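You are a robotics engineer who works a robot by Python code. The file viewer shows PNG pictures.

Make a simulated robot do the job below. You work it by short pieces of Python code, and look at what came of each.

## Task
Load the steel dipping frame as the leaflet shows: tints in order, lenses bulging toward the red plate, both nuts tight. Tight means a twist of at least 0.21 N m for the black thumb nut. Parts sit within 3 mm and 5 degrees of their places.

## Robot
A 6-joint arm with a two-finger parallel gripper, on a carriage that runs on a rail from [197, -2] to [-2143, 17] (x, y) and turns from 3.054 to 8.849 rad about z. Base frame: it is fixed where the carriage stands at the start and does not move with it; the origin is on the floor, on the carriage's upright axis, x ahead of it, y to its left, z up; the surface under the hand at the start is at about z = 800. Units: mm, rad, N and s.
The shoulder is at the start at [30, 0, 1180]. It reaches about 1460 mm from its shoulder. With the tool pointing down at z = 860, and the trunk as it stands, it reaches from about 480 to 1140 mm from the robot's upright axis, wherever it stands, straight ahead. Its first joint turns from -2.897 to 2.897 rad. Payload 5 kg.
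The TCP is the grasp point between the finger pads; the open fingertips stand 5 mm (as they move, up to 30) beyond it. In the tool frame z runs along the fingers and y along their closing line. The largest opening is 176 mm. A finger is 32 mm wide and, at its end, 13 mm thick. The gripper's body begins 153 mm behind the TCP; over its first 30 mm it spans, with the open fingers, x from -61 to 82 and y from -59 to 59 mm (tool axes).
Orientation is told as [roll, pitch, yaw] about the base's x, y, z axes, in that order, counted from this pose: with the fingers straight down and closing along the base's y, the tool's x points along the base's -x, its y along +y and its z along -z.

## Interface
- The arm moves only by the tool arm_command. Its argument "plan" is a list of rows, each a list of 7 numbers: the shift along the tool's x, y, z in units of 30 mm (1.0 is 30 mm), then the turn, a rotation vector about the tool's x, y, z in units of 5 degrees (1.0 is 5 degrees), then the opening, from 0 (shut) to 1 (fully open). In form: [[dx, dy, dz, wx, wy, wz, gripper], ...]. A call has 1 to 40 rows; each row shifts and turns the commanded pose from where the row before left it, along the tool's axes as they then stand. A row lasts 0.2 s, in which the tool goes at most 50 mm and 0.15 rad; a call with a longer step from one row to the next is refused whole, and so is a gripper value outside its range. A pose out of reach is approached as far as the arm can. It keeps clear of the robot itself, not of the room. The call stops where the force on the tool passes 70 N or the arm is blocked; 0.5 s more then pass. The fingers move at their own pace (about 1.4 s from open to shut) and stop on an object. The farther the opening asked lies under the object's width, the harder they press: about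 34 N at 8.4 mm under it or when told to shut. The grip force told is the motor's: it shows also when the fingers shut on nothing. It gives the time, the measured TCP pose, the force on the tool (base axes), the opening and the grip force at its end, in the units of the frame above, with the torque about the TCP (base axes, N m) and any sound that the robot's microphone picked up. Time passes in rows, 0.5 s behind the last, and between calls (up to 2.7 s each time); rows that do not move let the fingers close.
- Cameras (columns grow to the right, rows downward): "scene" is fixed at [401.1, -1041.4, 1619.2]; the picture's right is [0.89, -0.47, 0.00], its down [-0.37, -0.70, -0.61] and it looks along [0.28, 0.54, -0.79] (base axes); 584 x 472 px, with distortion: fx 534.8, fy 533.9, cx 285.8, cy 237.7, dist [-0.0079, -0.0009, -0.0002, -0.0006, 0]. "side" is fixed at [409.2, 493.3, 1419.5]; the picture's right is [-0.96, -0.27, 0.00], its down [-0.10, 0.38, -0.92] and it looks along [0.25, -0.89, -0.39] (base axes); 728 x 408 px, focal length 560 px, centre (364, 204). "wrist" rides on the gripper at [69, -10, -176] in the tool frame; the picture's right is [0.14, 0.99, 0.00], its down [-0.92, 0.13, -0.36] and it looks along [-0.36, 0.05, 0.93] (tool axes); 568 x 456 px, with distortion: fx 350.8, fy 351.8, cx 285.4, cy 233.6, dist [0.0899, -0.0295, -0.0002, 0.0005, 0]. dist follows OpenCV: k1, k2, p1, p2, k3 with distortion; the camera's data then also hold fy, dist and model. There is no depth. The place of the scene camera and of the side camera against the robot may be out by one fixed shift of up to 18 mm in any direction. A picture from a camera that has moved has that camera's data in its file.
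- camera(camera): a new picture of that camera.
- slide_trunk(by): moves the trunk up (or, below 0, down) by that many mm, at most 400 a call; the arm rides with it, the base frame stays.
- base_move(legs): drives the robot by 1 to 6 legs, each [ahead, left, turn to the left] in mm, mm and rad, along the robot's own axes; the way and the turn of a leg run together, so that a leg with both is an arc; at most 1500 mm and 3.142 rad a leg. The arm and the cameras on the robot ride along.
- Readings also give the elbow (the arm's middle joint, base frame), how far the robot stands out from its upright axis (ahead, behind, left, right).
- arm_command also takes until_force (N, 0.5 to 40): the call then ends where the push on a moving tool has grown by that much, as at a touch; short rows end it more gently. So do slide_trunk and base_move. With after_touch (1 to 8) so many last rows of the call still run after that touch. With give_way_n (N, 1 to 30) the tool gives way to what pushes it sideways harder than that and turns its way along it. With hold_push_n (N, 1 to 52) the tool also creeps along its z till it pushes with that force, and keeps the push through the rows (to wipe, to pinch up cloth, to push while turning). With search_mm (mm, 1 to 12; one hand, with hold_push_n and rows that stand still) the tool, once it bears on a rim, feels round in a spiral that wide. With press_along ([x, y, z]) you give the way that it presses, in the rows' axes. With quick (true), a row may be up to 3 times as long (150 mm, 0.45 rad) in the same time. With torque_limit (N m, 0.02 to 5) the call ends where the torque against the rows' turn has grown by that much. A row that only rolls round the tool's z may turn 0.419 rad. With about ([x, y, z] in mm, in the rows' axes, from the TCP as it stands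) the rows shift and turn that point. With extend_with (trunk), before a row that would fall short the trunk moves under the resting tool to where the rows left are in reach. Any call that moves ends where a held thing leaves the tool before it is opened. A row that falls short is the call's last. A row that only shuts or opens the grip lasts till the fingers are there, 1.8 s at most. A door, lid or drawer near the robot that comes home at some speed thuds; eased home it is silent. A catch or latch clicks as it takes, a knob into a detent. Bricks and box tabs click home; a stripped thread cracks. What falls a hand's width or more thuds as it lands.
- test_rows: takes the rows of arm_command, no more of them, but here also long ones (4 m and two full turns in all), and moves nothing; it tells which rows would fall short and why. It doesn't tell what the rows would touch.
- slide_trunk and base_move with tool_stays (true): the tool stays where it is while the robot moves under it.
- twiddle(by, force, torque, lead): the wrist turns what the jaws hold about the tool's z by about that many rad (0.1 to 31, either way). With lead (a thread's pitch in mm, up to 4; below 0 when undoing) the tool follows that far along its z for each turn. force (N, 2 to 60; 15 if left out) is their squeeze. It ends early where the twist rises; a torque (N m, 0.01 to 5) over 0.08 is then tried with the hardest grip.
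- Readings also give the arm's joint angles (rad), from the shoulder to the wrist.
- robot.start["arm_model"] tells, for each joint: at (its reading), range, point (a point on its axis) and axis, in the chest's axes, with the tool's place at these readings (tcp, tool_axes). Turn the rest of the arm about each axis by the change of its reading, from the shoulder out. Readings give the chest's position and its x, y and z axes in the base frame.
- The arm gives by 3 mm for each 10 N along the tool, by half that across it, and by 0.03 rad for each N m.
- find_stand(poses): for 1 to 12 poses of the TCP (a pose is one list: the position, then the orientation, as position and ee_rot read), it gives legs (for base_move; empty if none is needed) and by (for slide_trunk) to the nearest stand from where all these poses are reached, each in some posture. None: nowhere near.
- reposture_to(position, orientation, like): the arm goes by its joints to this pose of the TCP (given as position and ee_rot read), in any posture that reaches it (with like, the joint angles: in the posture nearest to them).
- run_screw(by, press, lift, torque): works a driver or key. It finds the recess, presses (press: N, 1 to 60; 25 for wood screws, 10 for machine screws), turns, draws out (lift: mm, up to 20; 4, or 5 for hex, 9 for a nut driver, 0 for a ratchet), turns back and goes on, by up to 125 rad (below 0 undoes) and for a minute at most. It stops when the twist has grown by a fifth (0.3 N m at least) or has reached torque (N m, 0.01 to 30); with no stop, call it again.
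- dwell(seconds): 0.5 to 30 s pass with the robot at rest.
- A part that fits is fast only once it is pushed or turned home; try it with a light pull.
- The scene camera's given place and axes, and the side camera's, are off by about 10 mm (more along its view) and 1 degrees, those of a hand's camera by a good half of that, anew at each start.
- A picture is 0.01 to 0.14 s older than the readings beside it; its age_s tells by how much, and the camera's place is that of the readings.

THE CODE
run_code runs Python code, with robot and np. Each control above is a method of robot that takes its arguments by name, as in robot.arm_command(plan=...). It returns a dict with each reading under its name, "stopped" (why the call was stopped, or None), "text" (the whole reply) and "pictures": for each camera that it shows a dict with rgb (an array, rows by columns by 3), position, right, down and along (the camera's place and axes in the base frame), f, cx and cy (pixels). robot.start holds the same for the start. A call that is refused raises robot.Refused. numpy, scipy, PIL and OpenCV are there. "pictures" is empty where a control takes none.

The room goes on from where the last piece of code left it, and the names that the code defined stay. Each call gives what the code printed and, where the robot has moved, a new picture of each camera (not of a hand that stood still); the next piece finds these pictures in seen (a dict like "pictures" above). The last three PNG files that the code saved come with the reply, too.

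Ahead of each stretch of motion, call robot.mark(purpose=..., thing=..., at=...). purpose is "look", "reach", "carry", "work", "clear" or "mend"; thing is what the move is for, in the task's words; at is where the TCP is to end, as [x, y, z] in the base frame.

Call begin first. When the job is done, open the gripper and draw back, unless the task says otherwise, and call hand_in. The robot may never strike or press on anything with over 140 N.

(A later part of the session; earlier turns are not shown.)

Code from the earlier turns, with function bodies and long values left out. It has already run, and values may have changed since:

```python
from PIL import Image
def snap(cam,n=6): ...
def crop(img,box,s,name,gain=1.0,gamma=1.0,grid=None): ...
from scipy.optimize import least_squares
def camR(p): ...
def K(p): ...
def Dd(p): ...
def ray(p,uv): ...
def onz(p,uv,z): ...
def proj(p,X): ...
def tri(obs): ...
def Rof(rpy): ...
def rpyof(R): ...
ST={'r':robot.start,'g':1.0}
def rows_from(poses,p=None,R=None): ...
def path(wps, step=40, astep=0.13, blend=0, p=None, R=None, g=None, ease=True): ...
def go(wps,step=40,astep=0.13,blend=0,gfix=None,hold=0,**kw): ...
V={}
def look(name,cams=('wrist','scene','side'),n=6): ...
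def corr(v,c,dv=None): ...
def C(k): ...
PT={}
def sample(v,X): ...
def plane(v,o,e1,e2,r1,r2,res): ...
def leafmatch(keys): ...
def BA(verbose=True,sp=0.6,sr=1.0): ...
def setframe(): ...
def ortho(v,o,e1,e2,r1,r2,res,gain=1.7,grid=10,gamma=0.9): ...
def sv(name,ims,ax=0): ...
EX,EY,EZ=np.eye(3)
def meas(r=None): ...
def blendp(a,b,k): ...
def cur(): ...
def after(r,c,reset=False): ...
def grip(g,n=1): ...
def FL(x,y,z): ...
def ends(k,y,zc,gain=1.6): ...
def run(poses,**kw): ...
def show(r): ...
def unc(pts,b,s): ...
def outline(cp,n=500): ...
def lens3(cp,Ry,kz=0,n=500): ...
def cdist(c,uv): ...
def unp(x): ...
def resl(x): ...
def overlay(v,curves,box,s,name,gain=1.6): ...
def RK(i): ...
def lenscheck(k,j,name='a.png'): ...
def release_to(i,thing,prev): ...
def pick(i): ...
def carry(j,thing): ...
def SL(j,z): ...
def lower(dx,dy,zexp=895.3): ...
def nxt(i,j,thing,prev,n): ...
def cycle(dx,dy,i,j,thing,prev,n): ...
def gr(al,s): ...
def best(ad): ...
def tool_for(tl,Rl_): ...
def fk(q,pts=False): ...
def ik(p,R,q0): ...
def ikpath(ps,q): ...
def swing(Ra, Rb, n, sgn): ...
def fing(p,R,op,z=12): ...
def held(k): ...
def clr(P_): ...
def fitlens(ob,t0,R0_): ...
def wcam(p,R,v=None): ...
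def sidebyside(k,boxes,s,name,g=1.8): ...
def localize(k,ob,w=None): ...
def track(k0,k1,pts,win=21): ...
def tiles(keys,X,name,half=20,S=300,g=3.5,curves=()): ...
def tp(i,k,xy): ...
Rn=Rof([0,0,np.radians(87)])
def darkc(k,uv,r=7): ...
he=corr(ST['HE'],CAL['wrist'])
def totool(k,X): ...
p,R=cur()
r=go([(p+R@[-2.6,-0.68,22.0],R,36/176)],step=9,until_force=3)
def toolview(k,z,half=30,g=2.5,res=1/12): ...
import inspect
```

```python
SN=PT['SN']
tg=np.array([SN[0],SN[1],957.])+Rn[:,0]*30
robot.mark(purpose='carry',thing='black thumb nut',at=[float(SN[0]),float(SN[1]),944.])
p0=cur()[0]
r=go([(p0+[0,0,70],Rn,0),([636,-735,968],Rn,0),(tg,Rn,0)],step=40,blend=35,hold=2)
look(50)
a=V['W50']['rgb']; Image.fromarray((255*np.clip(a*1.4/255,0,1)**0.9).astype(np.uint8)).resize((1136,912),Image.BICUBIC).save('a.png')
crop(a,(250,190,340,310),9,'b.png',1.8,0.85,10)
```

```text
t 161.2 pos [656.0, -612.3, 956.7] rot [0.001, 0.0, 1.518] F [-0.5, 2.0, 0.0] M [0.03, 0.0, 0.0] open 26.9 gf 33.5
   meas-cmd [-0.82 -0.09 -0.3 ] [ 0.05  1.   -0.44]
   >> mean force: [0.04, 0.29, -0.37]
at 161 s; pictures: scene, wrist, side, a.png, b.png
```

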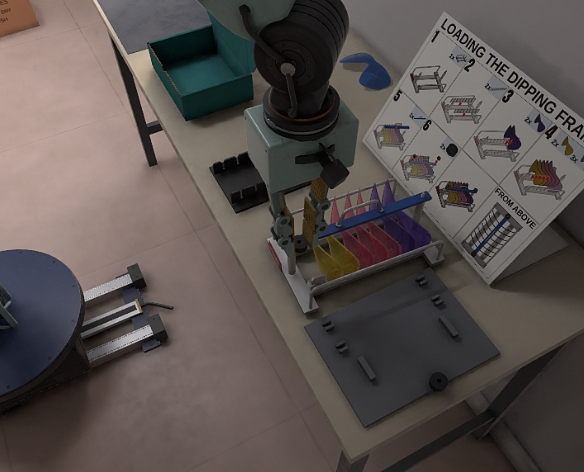

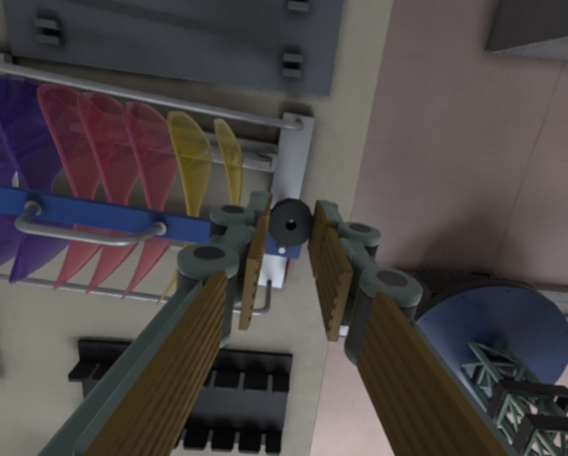

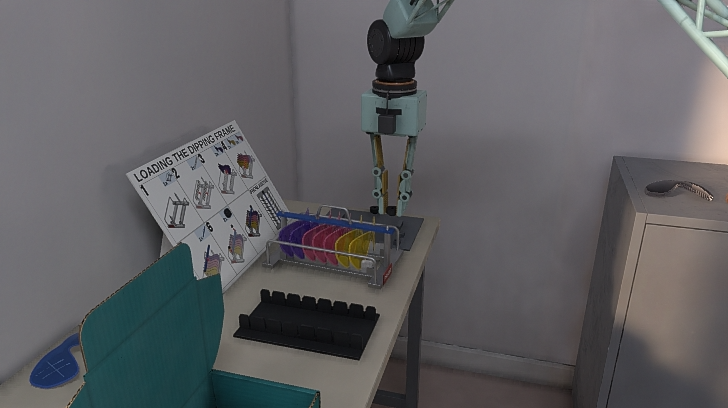

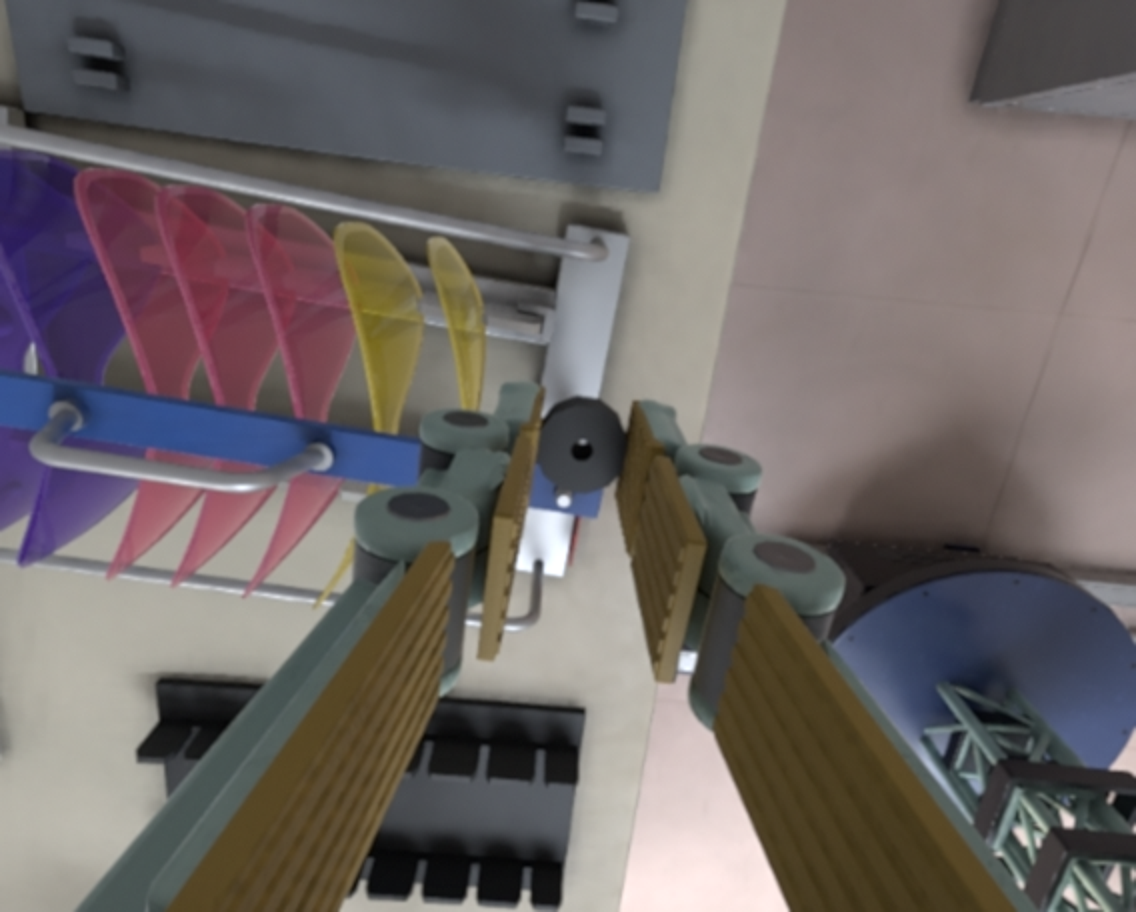

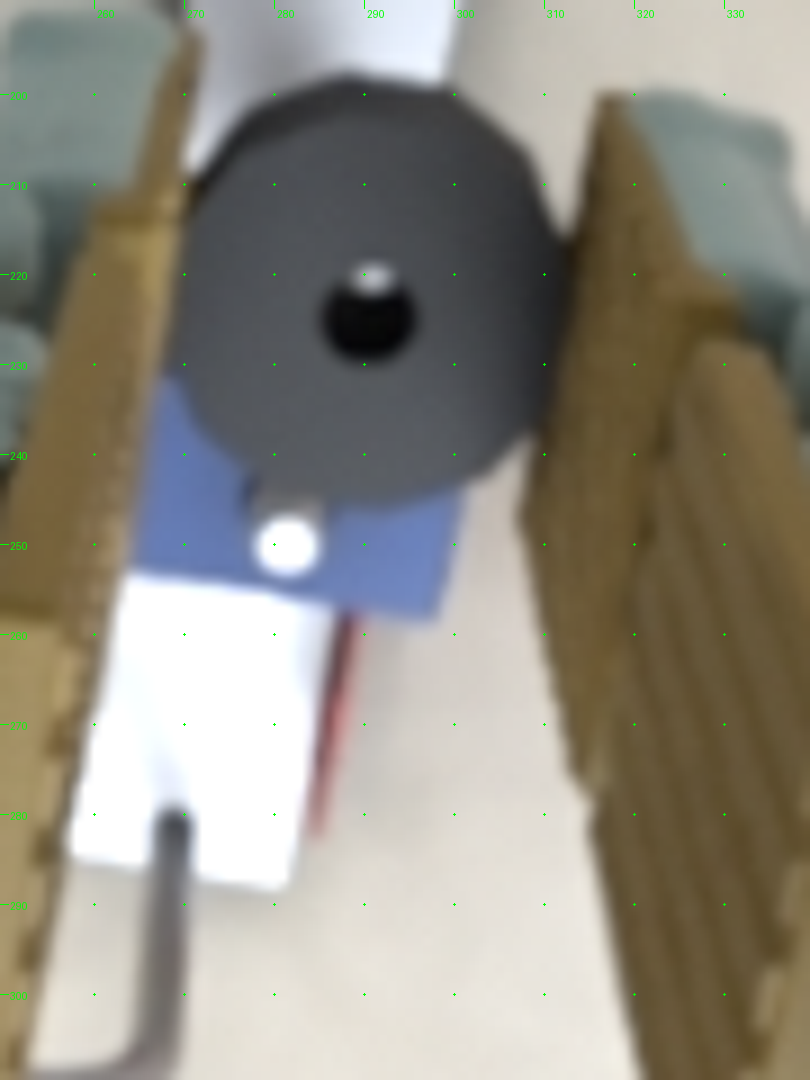

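```python
k='W50'
for n in ('SN','F1','F2','F3','F4','T1'): print(n, proj(C(k),PT[n]))
sidebyside(k,[(275,100,325,130),(310,80,350,110),(245,270,295,300)],9,'a.png',1.4)
print('stud in tool',totool(k,PT['SN']))
X=onz(C(k),(281.3,250.2),907.8); print(X, totool(k,X))
vt=dict(he); print('hole',onz(vt,(290.5,225.0),19.9))
sv('b.png',[toolview(k,19.9)],1)
crop(V['D50']['rgb'],(360,180,420,250),12,'c.png',1.8,0.85,10)
```

```text
SN [282.62 250.96]
F1 [315.99 118.17]
F2 [284.64 111.74]
F3 [282.09 288.61]
F4 [256.02 284.88]
T1 [330.07  96.56]
stud in tool [-30.    -0.41  47.52]
[ 659.37 -582.72  907.8 ] [-29.58  -1.4   47.56]
hole [-0.18  0.11 19.9 ]
at 161 s; pictures: a.png, b.png, c.png
```

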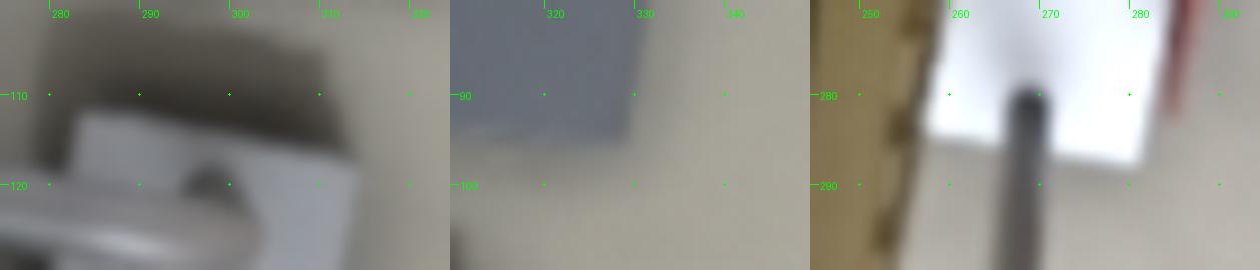

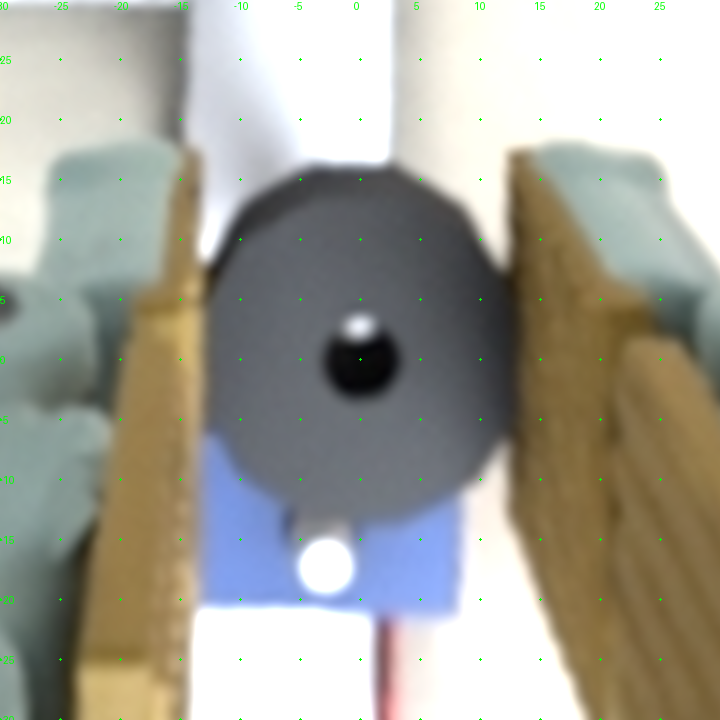

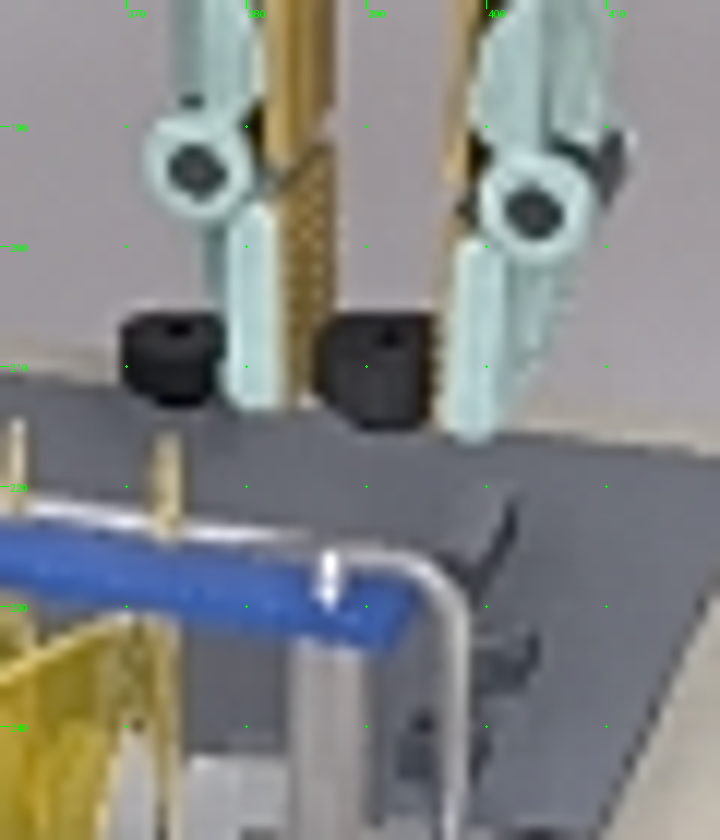

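```python
localize('W50',{'SN':(281.3,250.2),'F1':(314.8,117.5),'F2':(283.3,111.4),'F3':(281.0,288.0),'F4':(257.0,284.3),'T1':(329.3,95.8)})
t=totool('W50',onz(C('W50'),(281.3,250.2),907.8)); print(t)
p,R=cur(); q=p+R@np.array([t[0]+0.15,t[1]-0.1,0]); print(q)
QN=q.copy()
r=go([([q[0],q[1],950.],Rn,0)],step=20)
r=go([([q[0],q[1],938.],Rn,0)],step=1.5,until_force=3)
look(51)
crop(V['W51']['rgb'],(250,190,340,280),8,'a.png',1.8,0.85,10)
crop(V['D51']['rgb'],(360,190,420,260),12,'b.png',1.8,0.85,10)
crop(V['S51']['rgb'],(265,205,325,275),12,'c.png',2.2,0.85,10)
```

```text
dv [-0.92  0.32  0.31  0.43  0.01 -0.58] res [[ 0.09  0.13  0.28  0.31 -1.75 -0.31]
 [ 0.02  0.06 -0.26  0.04  0.03  0.14]]
[-29.72  -1.38  47.88]
[ 659.76 -582.76  956.97]
t 162.2 pos [659.3, -582.1, 950.9] rot [-0.001, 0.004, 1.518] F [-0.4, 0.3, 0.0] M [-0.03, -0.01, -0.01] open 26.9 gf 33.0
   meas-cmd [-0.46  0.66  0.9 ] [-4.05 -0.79 -0.43]
t 164.4 pos [659.0, -584.6, 943.1] rot [-0.001, 0.0, 1.518] F [-0.2, 0.2, 0.6] M [-0.01, 0.01, 0.01] open 26.9 gf 33.7
   meas-cmd [-0.74 -1.87  0.01] [ 0.12 -0.97 -0.42]
   >> stopped in row 8: the force on the tool changed by as much as was asked; the commanded pose now lies on the row's line, as far along as the tool got
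at 164 s; pictures: scene, wrist, side, a.png, b.png, c.png
```

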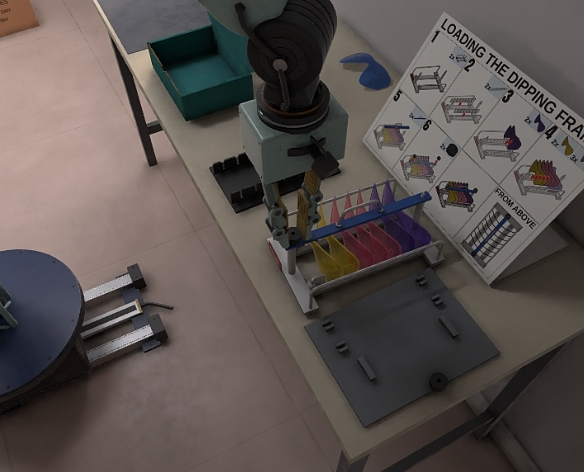

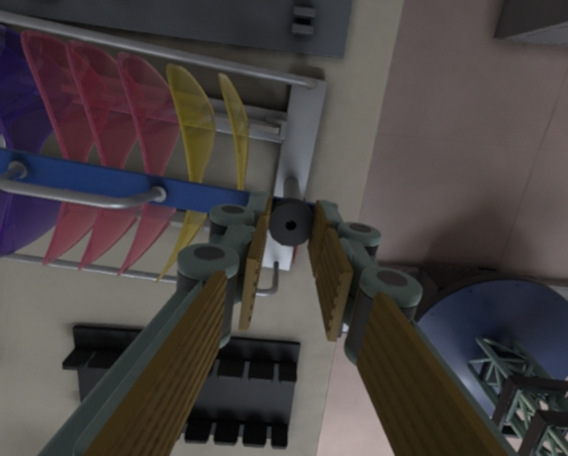

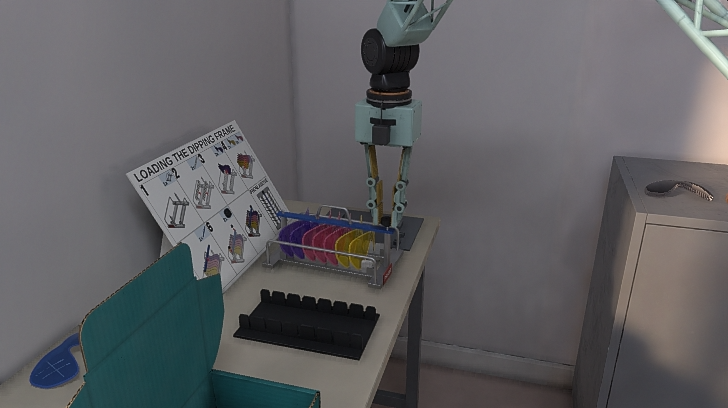

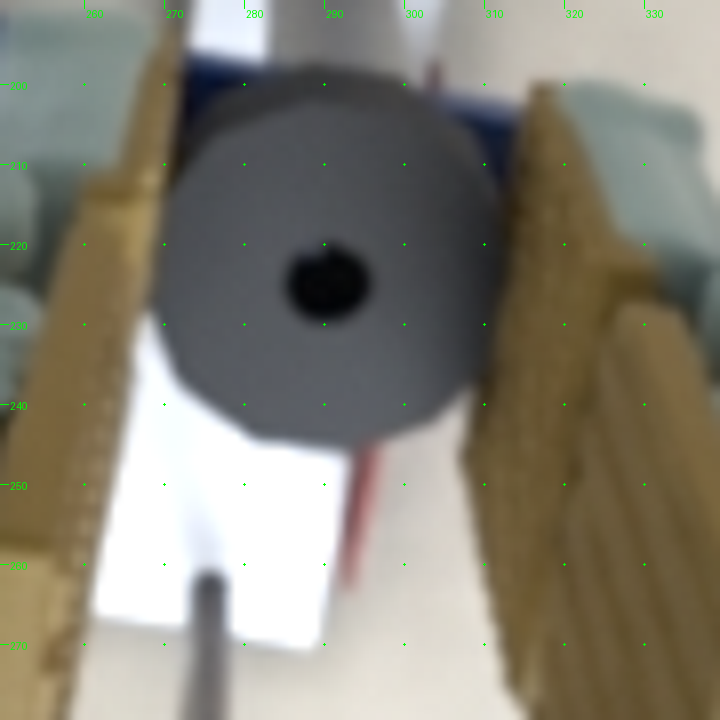

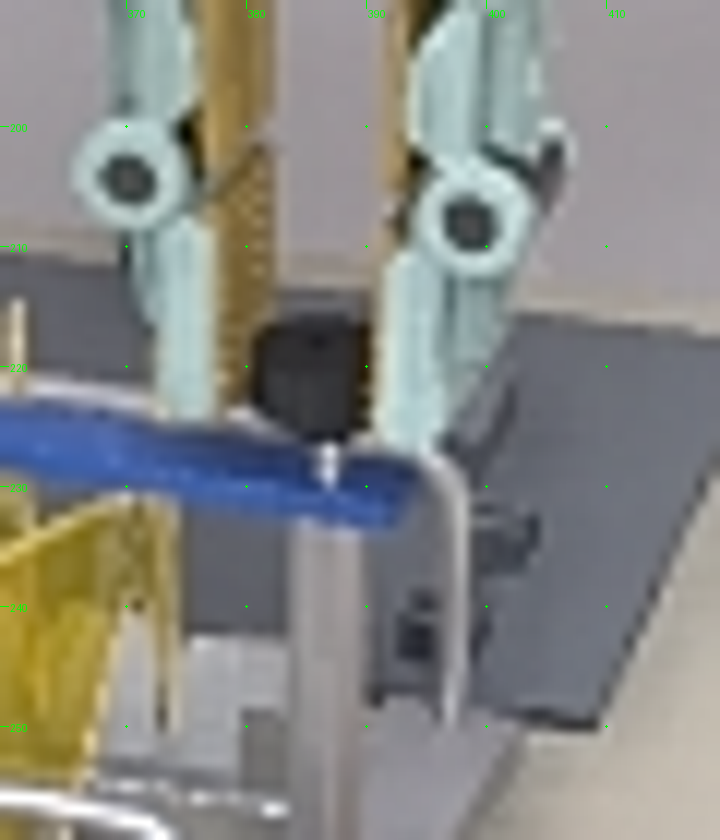

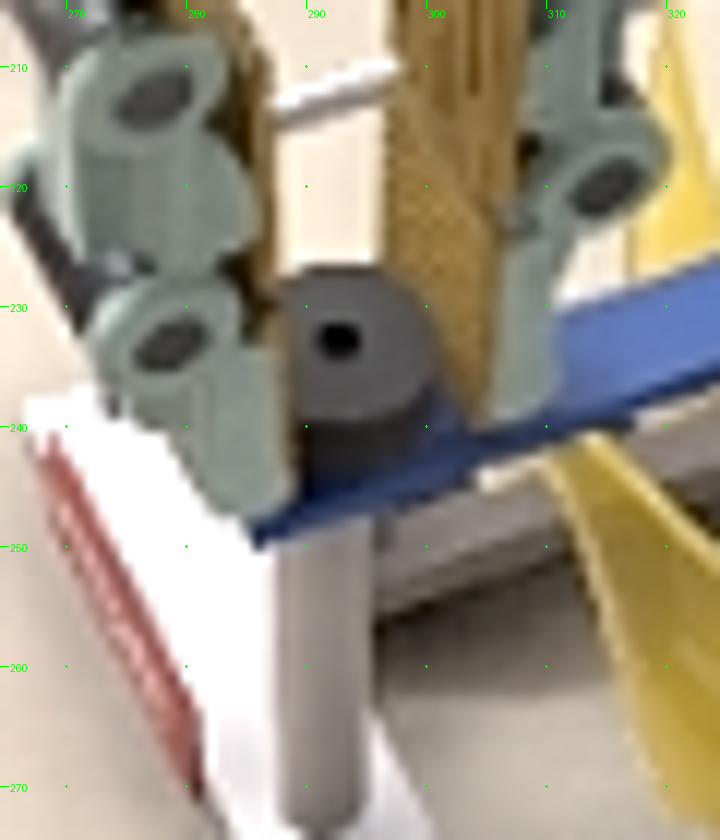

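```python
names=['F1','F2','F3','F4','T1']
k='W51'
for n in names: print(n, proj(C(k),PT[n]))
sidebyside(k,[(282,65,335,95),(325,45,365,75),(250,250,300,280)],9,'a.png',1.4)
print(darkc('W51',(290.3,225)), darkc('W49',(290.3,225)))
print('side hole',darkc('D51',(386,218),2), 'proj stud',proj(C('D51'),SN),proj(C('D51'),SN+[0,0,15]))
print('scene hole',darkc('S51',(292.7,233),3),'proj',proj(C('S51'),SN+[0,0,15]))
a=V['D51']['rgb'].mean(-1); print(np.round(a[216:231,382:392]))
a=V['D50']['rgb'].mean(-1); print(np.round(a[223:231,382:392]))
```

```text
F1 [327.31  80.99]
F2 [293.23  73.84]
F3 [289.25 270.42]
F4 [261.51 266.39]
T1 [342.67  57.22]
(np.float64(290.61920037322466), np.float64(225.08040114633283)) (np.float64(290.4919296218291), np.float64(224.9711106555085))
side hole (np.float64(386.05684402000907), np.float64(217.99999999999997)) proj stud [386.89 225.74] [387.   219.38]
scene hole (np.float64(292.7923153013477), np.float64(232.93800467227436)) proj [291.05 233.17]
[[ 50.  38.  33.  26.  28.  27.  26.  40.  35.  70.]
 [ 14.  16.  19.  19.  19.  19.  17.  16.  12.  69.]
 [ 16.  19.  20.  17.  12.  17.  20.  16.  16.  81.]
 [ 18.  20.  20.  20.  19.  20.  20.  18.  13.  71.]
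 [ 20.  20.  20.  20.  20.  20.  20.  17.  15.  80.]
 [ 23.  27.  23.  25.  23.  23.  22.  16.  13.  79.]
 [ 22.  26.  25.  27.  25.  23.  22.  16.  34.  86.]
 [ 20.  26.  24.  26.  25.  23.  22.  14.  15.  90.]
 [ 20.  22.  23.  27.  24.  23.  21.  15.  36. 110.]
 [ 57.  35.  22.  26.  23.  22.  19.  14.  23.  98.]
 [ 48.  48.  38.  20.  14.  24.  11.  55.  88.  89.]
 [ 27.  30.  30.  37.  58. 117.  54.  59.  68.  64.]
 [ 29.  32.  32.  27.  52.  98.  47.  27.  28.  29.]
 [ 31.  31.  33.  29.  61. 114.  38.  31.  32.  32.]
 [ 56.  45.  40.  33.  36.  73.  34.  32.  35.  35.]]
[[ 49.  50.  51.  53.  52.  52.  53.  52.  51.  51.]
 [ 94.  76.  73.  66.  53.  54.  50.  50.  49.  50.]
 [ 64.  65.  61.  59.  58.  68.  69.  71.  70.  69.]
 [ 58.  60.  66.  63.  75. 143.  86.  90.  94.  93.]
 [ 54.  51.  49.  49.  74. 147.  78.  55.  62.  60.]
 [ 58.  55.  52.  47.  77. 117.  72.  38.  43.  43.]
 [ 59.  56.  54.  51.  88. 141.  63.  45.  48.  49.]
 [ 63.  58.  55.  52.  49.  92.  46.  48.  50.  52.]]
at 164 s; pictures: a.png
```

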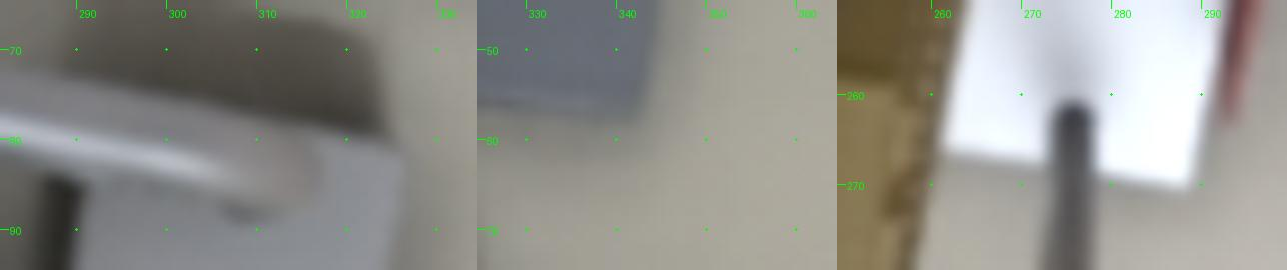

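```python
localize('W51',{'F1':(326.5,81.0),'F3':(288.8,270.6),'F4':(261.7,266.3),'T1':(342.5,57.8)})
print('stud in tool',totool('W51',SN), ' -> base offset', Rn@totool('W51',SN))
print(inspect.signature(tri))
f=lambda X: np.r_[proj(C('S51'),X)-np.array([292.79,232.94]),proj(C('D51'),X)-np.array([386.0,217.9])]
s=least_squares(f,SN+[0,0,15]); print(s.x,s.x-SN,s.fun)
# the same for W50, as a check
print(darkc('S50',tuple(proj(C('S50'),V['S50']['tp']-[0,0,19])),3),darkc('D50',(391.8,207.5),2))
h1=np.array(darkc('S50',tuple(proj(C('S50'),V['S50']['tp']-[0,0,19])),3)); h2=np.array([391.8,207.4])
s=least_squares(lambda X: np.r_[proj(C('S50'),X)-h1,proj(C('D50'),X)-h2],SN+[0,0,15]); print(s.x,s.x-SN,s.fun)
for k in ('W50','W51'):
    v=C(k); X=v['position']+camR(v)@camR(he).T@(np.array([-0.15,0.1,19.9])-he['position']); print(k,'hole by wrist',X,X-SN)
```

```text
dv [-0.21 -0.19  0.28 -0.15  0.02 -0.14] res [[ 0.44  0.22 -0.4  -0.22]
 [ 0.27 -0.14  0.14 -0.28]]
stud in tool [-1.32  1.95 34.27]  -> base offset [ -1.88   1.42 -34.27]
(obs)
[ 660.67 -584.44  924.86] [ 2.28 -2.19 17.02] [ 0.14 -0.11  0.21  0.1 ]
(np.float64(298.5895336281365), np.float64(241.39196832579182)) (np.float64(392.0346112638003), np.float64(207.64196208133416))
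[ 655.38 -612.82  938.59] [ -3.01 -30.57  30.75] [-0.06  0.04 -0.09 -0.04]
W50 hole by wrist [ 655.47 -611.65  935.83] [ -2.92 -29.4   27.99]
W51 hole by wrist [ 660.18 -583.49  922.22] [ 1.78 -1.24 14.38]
at 164 s; pictures: none, as the robot has not moved
```

```python
def holeoff(k,S,u0=None):
    h1=np.array(darkc('S%d'%k,tuple(proj(C('S%d'%k),S+[0,0,17])),3))
    a=V['D%d'%k]['rgb'].mean(-1); c=np.round(proj(C('D%d'%k),S+[0,0,17])).astype(int)
    print(c); print(np.round(a[c[1]-3:c[1]+4,c[0]-4:c[0]+5]))
    return h1
p,R=cur(); q=p+[-2.2,2.2,0]
r=go([(p+[-0.6,0.6,1.2],Rn,0),(q+[0,0,1.2],Rn,0),(q+[0,0,-6],Rn,0)],step=1.2,until_force=3)
look(52)
h1=holeoff(52,SN); print(h1)
print(darkc('W52',(290.3,225)))
sidebyside('W52',[(282,65,335,95),(325,45,365,75),(250,250,300,280)],9,'a.png',1.4)
crop(V['D52']['rgb'],(360,190,420,260),12,'b.png',1.8,0.85,10)
crop(V['S52']['rgb'],(265,205,325,275),12,'c.png',2.2,0.85,10)
```

```text
t 166.6 pos [658.0, -581.4, 941.9] rot [-0.001, 0.002, 1.518] F [0.6, -0.9, 1.0] M [-0.01, -0.03, -0.02] open 26.9 gf 33.3
   meas-cmd [ 0.46 -0.87  0.  ] [-2.05 -0.89 -0.44]
   >> stopped in row 8: the force on the tool changed by as much as was asked; the commanded pose now lies on the row's line, as far along as the tool got
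[387 219]
[[52. 50. 52. 53. 53. 53. 53. 51. 44.]
 [39. 32. 27. 18. 19. 18. 27. 26. 35.]
 [16. 17. 19. 20. 20. 20. 18. 15. 14.]
 [18. 20. 20. 16. 17. 24. 20. 17. 16.]
 [21. 20. 21. 21. 21. 22. 21. 17. 14.]
 [19. 21. 20. 21. 20. 21. 20. 18. 33.]
 [19. 28. 26. 27. 26. 24. 22. 15. 13.]]
[290.39 232.63]
(np.float64(290.56813521028846), np.float64(225.32326207855408))
at 167 s; pictures: scene, wrist, side, a.png, b.png, c.png
```

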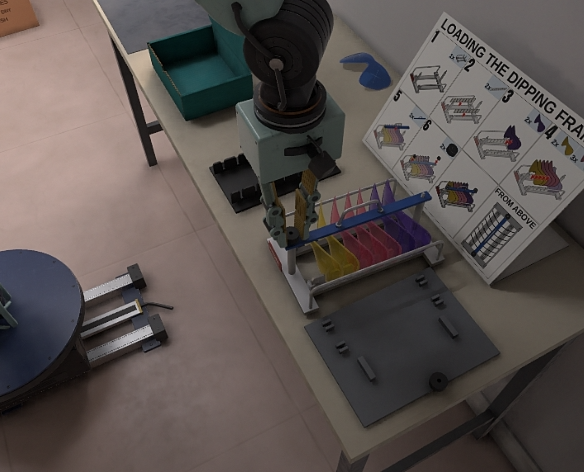

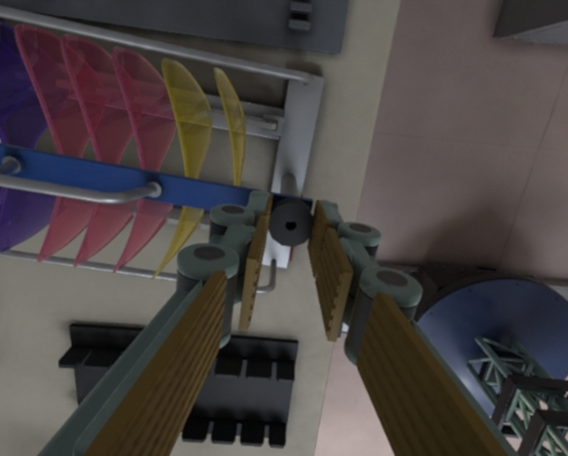

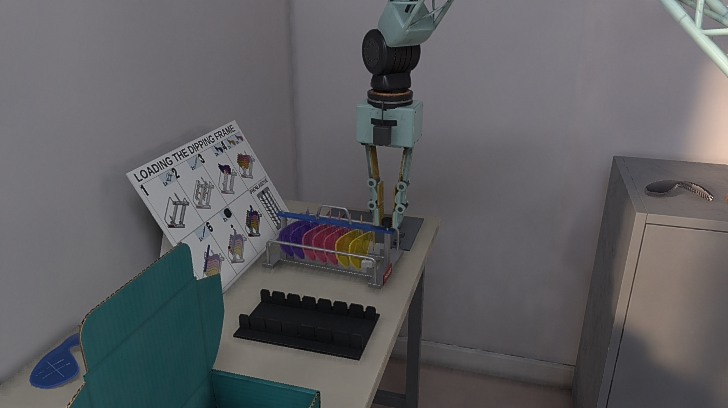

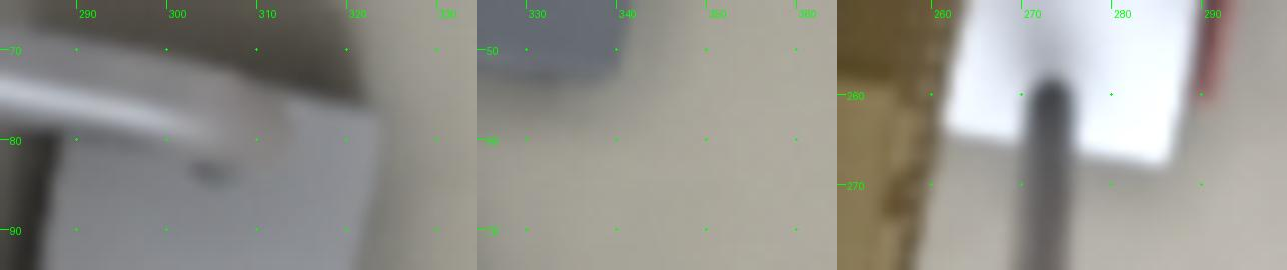

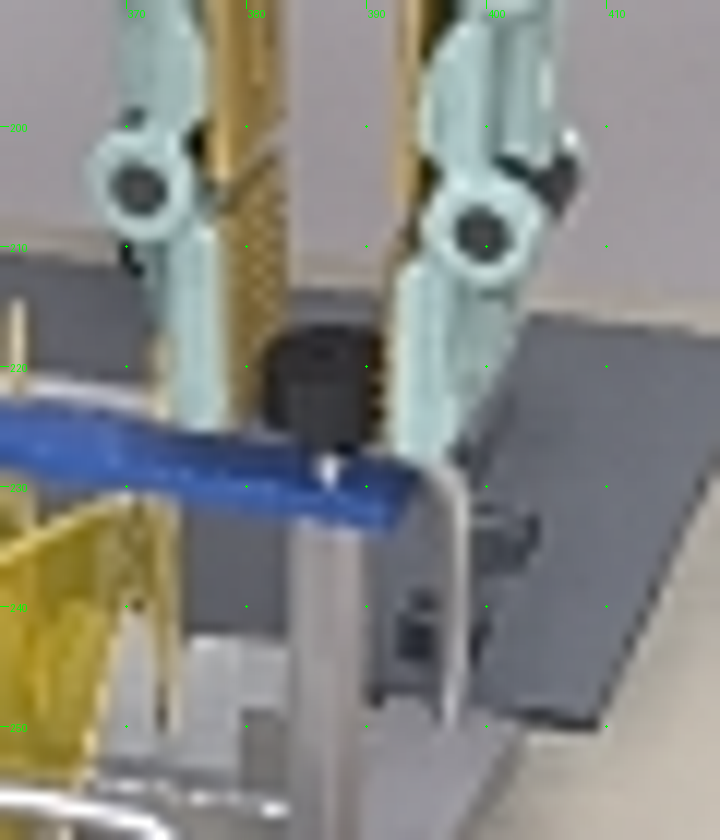

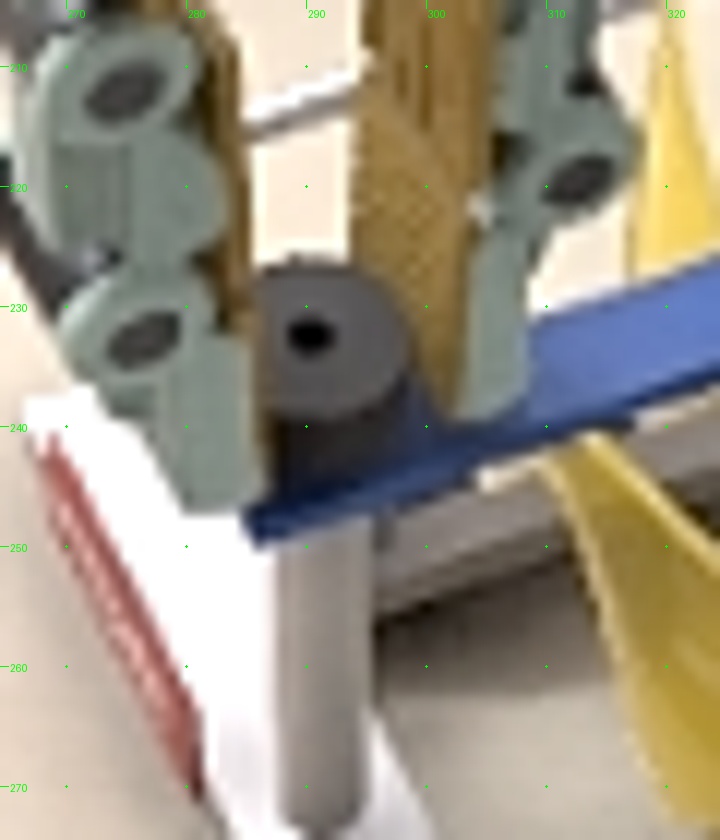

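```python
localize('W52',{'F1':(324.0,76.6),'F3':(286.4,268.2),'T1':(340.1,53.3)})
s=least_squares(lambda X: np.r_[proj(C('S52'),X)-h1,proj(C('D52'),X)-np.array([386.6,218.8])],SN+[0,0,15]); print(s.x,s.x-SN,s.fun)
for z in (17.2,19.9):
    h=onz(dict(he),(290.57,225.3),z); v=C('W52'); X=v['position']+camR(v)@camR(he).T@(h-he['position']); print(h,X-SN)
print(ST['r']['text'])
```

```text
dv [-0.94 -0.11 -0.52 -0.27  0.29 -0.05] res [[ 0.38  0.03 -0.24]
 [ 0.38 -0.19 -0.19]]
[ 658.14 -581.45  924.11] [-0.25  0.8  16.27] [ 0.29 -0.22  0.44  0.2 ]
[ 0.61 -0.02 17.2 ] [-0.86  0.96 16.4 ]
[-0.36  0.18 19.9 ] [-1.    1.93 13.7 ]
time: 166.6
position: [658.0, -581.4, 941.9]
ee_rot: [-0.001, 0.002, 1.518]
contact_force: [0.6, -0.9, 1.0]
moment: [-0.01, -0.03, -0.02]
opening: 26.9
grip_force: 33.3
joint angles: [0.747, 0.817, 0.0, 1.585, -0.002, 0.74, -2.262]
elbow: [398.7, -342.1, 1592.2]
joints allow a turn about the tool's z of: [5.236, -0.698]
trunk travel left (down, up): [-147.0, 203.0]
robot x, y, heading: [-2.5, 1.1, 0.003]
stands out: [730.0, 2374.0, 360.0, 670.0]
chest position: [-0.2, 0.0, 1180.3]
chest axes: [[1.0, 0.0, 0.0], [0.0, 1.0, 0.0], [0.0, 0.0, 1.0]]
stopped in row 8: the force on the tool changed by as much as was asked; the commanded pose now lies on the row's line, as far along as the tool got
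at 167 s; pictures: none, as the robot has not moved
```

```python
p,R=cur()
robot.mark(purpose='work',thing='black thumb nut',at=[float(SN[0]),float(SN[1]),936.])
d=R.T@np.array([0.4,-1.0,0])/30
rows=[[float(d[0]),float(d[1]),0,0,0,0,0]]+[[0,0,0,0,0,a/np.radians(5),0] for a in [0.15,0.25]+[0.33]*13+[0.2,0.11]]
r=robot.arm_command(plan=rows,hold_push_n=5,torque_limit=0.25)
after(r,cur(),reset=True)
look(53)
crop(V['W53']['rgb'],(250,190,340,280),8,'a.png',1.8,0.85,10)
crop(V['D53']['rgb'],(360,190,420,260),12,'b.png',1.8,0.85,10)
crop(V['S53']['rgb'],(265,205,325,275),12,'c.png',2.2,0.85,10)
```

```text
t 172.0 pos [658.3, -582.5, 939.1] rot [0.004, -0.001, 2.803] F [0.0, -1.5, 5.4] M [0.03, 0.09, 0.04] open 26.0 gf 33.4
   meas-cmd [ 0.76 -1.97 -2.8 ] [  -1.49    4.16 1284.56]
at 172 s; pictures: scene, wrist, side, a.png, b.png, c.png
```

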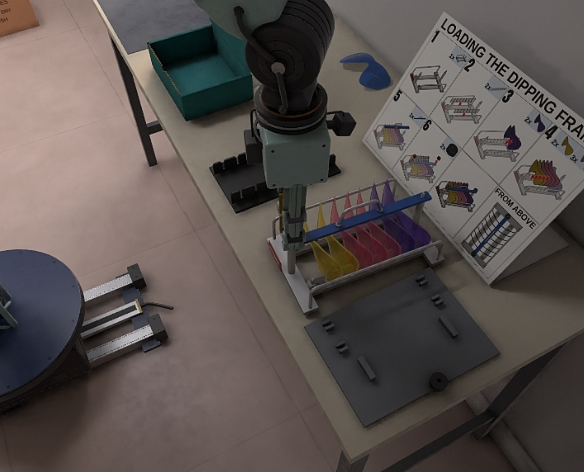

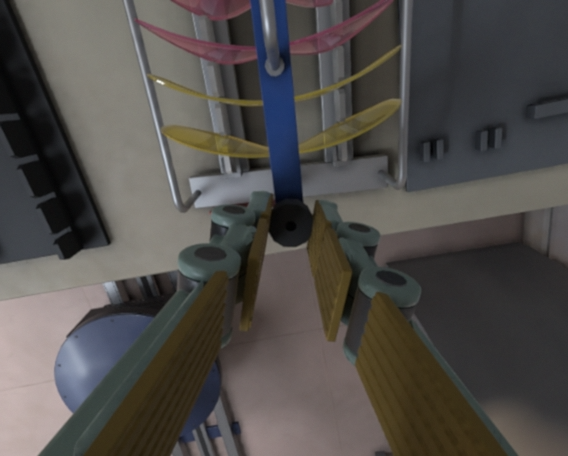

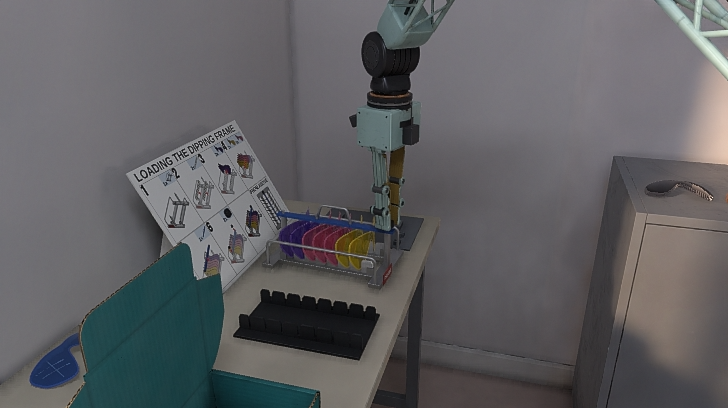

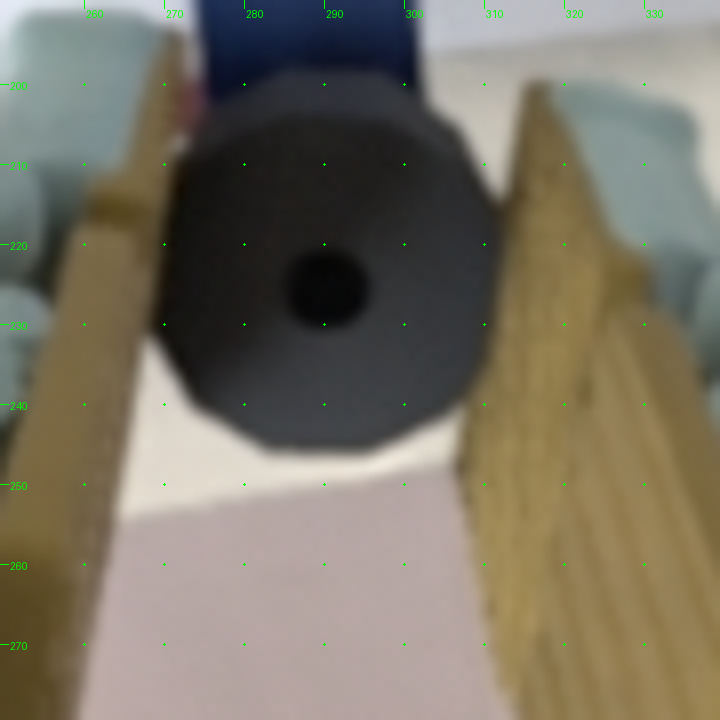

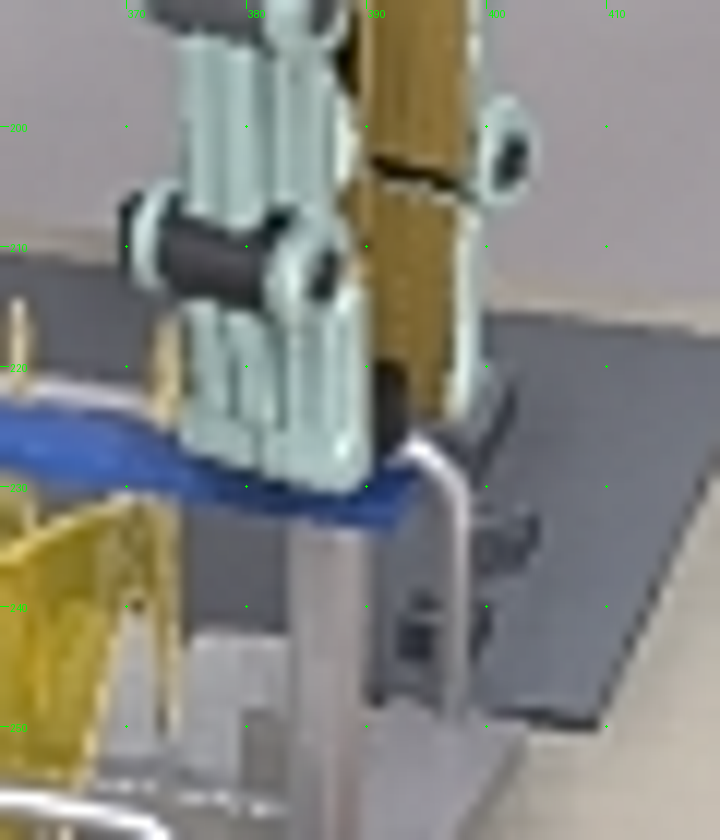

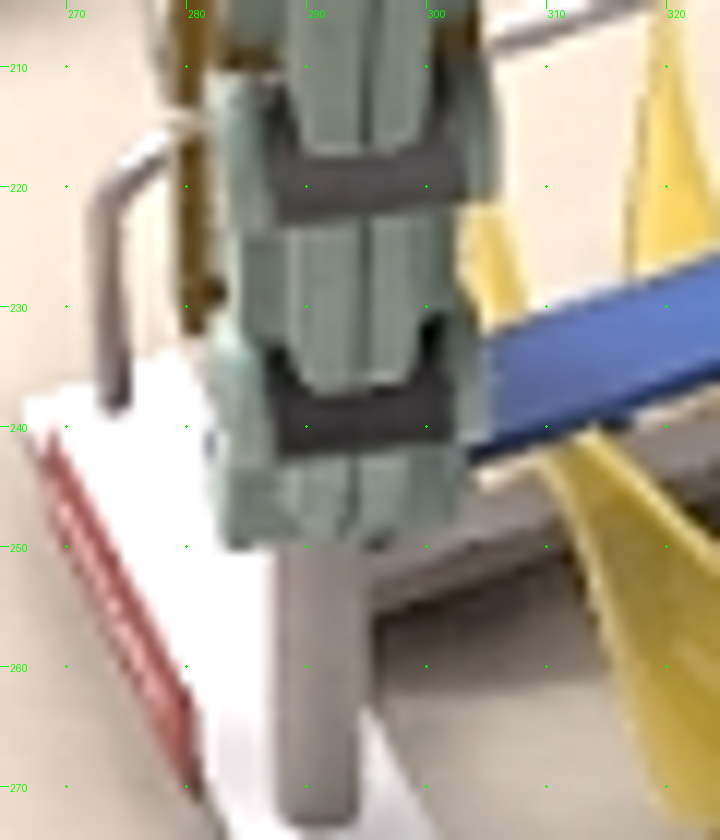

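```python
print(cur()[0])
r=robot.arm_command(plan=[[0,0,-1.4/30,0,0,0,0]]*2+[[0,0,0,0,0,0,0]]*3)
after(r,cur(),reset=True)
```

```text
[ 658.3  -582.28  937.48]
t 173.0 pos [658.4, -582.5, 939.2] rot [0.004, -0.002, 2.795] F [-1.4, -3.0, 0.9] M [-0.02, -0.02, -0.05] open 26.0 gf 33.8
   meas-cmd [ 0.1  -0.22  1.72] [ 0.34  0.94 -8.  ]
   >> mean force: [-1.03, -3.0, 0.21]
at 173 s; pictures: scene, wrist, side
```

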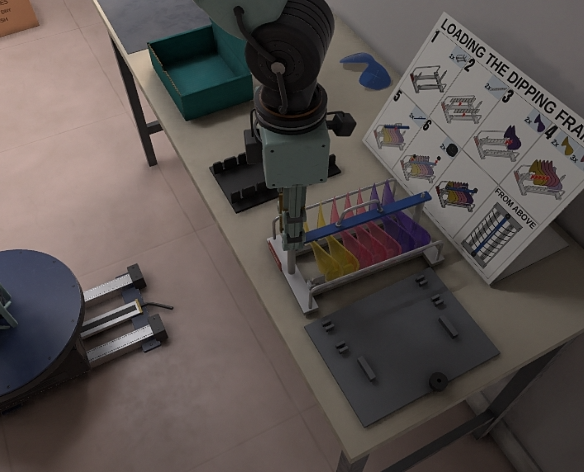

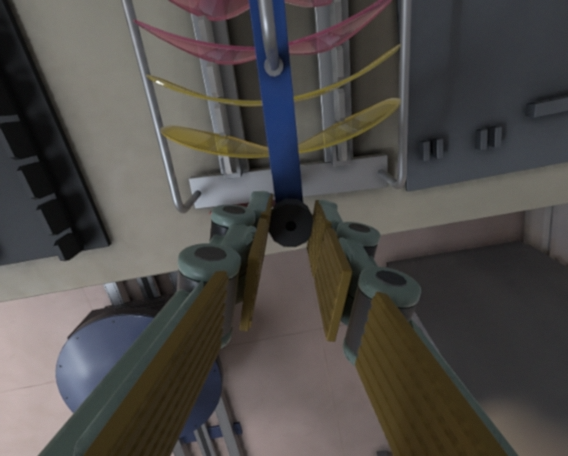

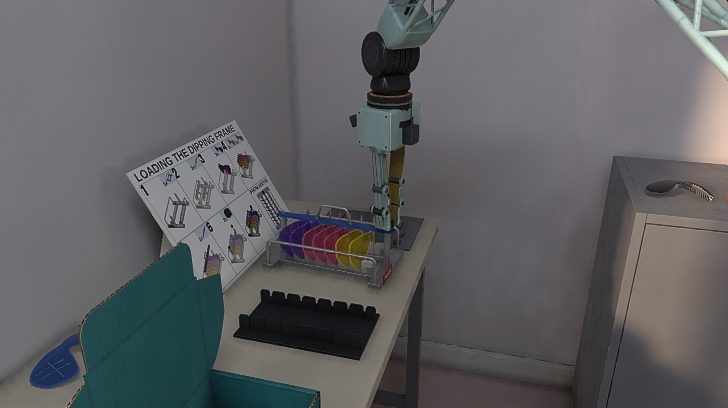

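```python
R=cur()[1]; d=R.T@np.array([-0.2,-0.6,2.0])/30
r=robot.arm_command(plan=[[float(d[0]),float(d[1]),float(d[2]),0,0,0,0]]+[[0,0,0,0,0,0,0]]*3)
after(r,cur(),reset=True)
```

```text
t 173.9 pos [658.4, -582.5, 939.2] rot [0.006, -0.002, 2.8] F [-1.6, -1.4, -6.1] M [-0.12, 0.0, -0.03] open 26.0 gf 34.2
   meas-cmd [-0.21 -0.45  0.27] [-1.88  0.67  5.  ]
   >> mean force: [-0.16, -1.19, -5.15]
at 174 s; pictures: scene, wrist, side
```

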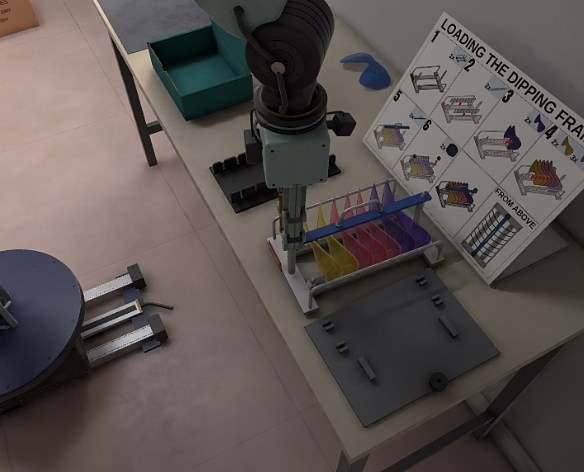

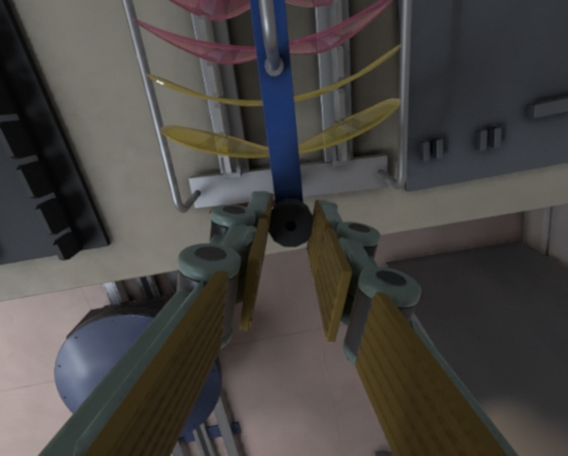

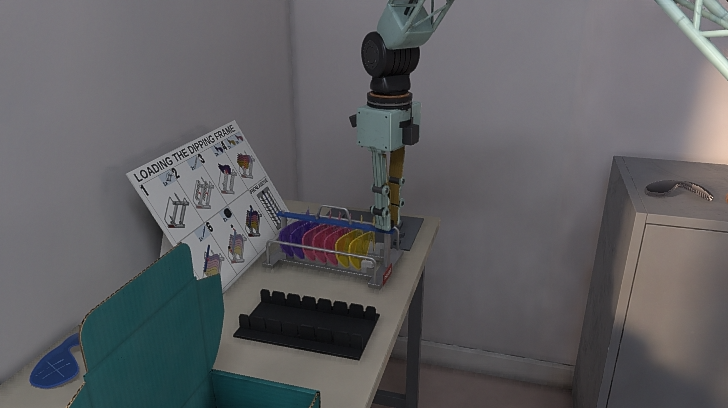

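```python
R=cur()[1]; d=R.T@np.array([0,-0.3,-2.3])/30
r=robot.arm_command(plan=[[float(d[0]),float(d[1]),float(d[2]),0,0,0,0]]); after(r,cur(),reset=True)
r=robot.twiddle(by=31,force=20,torque=0.3,lead=1.25)
after(r,cur(),reset=True); print(r['text'])
ST['g']=r['opening']/176
look(54)
crop(V['W54']['rgb'],(250,180,340,270),8,'a.png',1.8,0.85,10)
crop(V['D54']['rgb'],(360,190,420,260),12,'b.png',1.8,0.85,10)
crop(V['S54']['rgb'],(265,205,325,275),12,'c.png',2.2,0.85,10)
```

```text
t 174.4 pos [658.4, -582.5, 939.2] rot [0.006, -0.004, 2.8] F [-1.1, 0.1, -0.8] M [-0.02, 0.05, 0.0] open 26.0 gf 33.1
   meas-cmd [-0.24 -0.21 -1.83] [0.67 1.88 0.  ]
t 235.3 pos [658.5, -581.3, 932.8] rot [-0.004, -0.005, -1.799] F [0.4, 0.6, 0.5] M [0.02, 0.01, 0.02] open 40.2 gf 0.0
   meas-cmd [-0.07  1.21 -6.64] [   9.36    6.41 1684.12]
   >> mean force: [0.12, 0.23, -0.21]
   >> fingers rolled: 21.031
   >> strokes: 9
   >> stopped: the twist at the wrist rose to the torque asked for
time: 235.3
position: [658.5, -581.3, 932.8]
ee_rot: [-0.004, -0.005, -1.799]
contact_force: [0.4, 0.6, 0.5]
mean force: [0.12, 0.23, -0.21]
moment: [0.02, 0.01, 0.02]
opening: 40.2
grip_force: 0.0
joint angles: [0.745, 0.827, 0.0, 1.583, -0.01, 0.731, 1.061]
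elbow: [404.1, -345.2, 1584.5]
trunk travel left (down, up): [-147.0, 203.0]
robot x, y, heading: [-2.5, 1.1, 0.003]
stands out: [732.0, 2374.0, 360.0, 652.0]
chest position: [-0.2, 0.0, 1180.3]
chest axes: [[1.0, 0.0, 0.0], [0.0, 1.0, 0.0], [0.0, 0.0, 1.0]]
fingers rolled: 21.031
strokes: 9
stopped: the twist at the wrist rose to the torque asked for
at 235 s; pictures: scene, wrist, side, a.png, b.png, c.png
```

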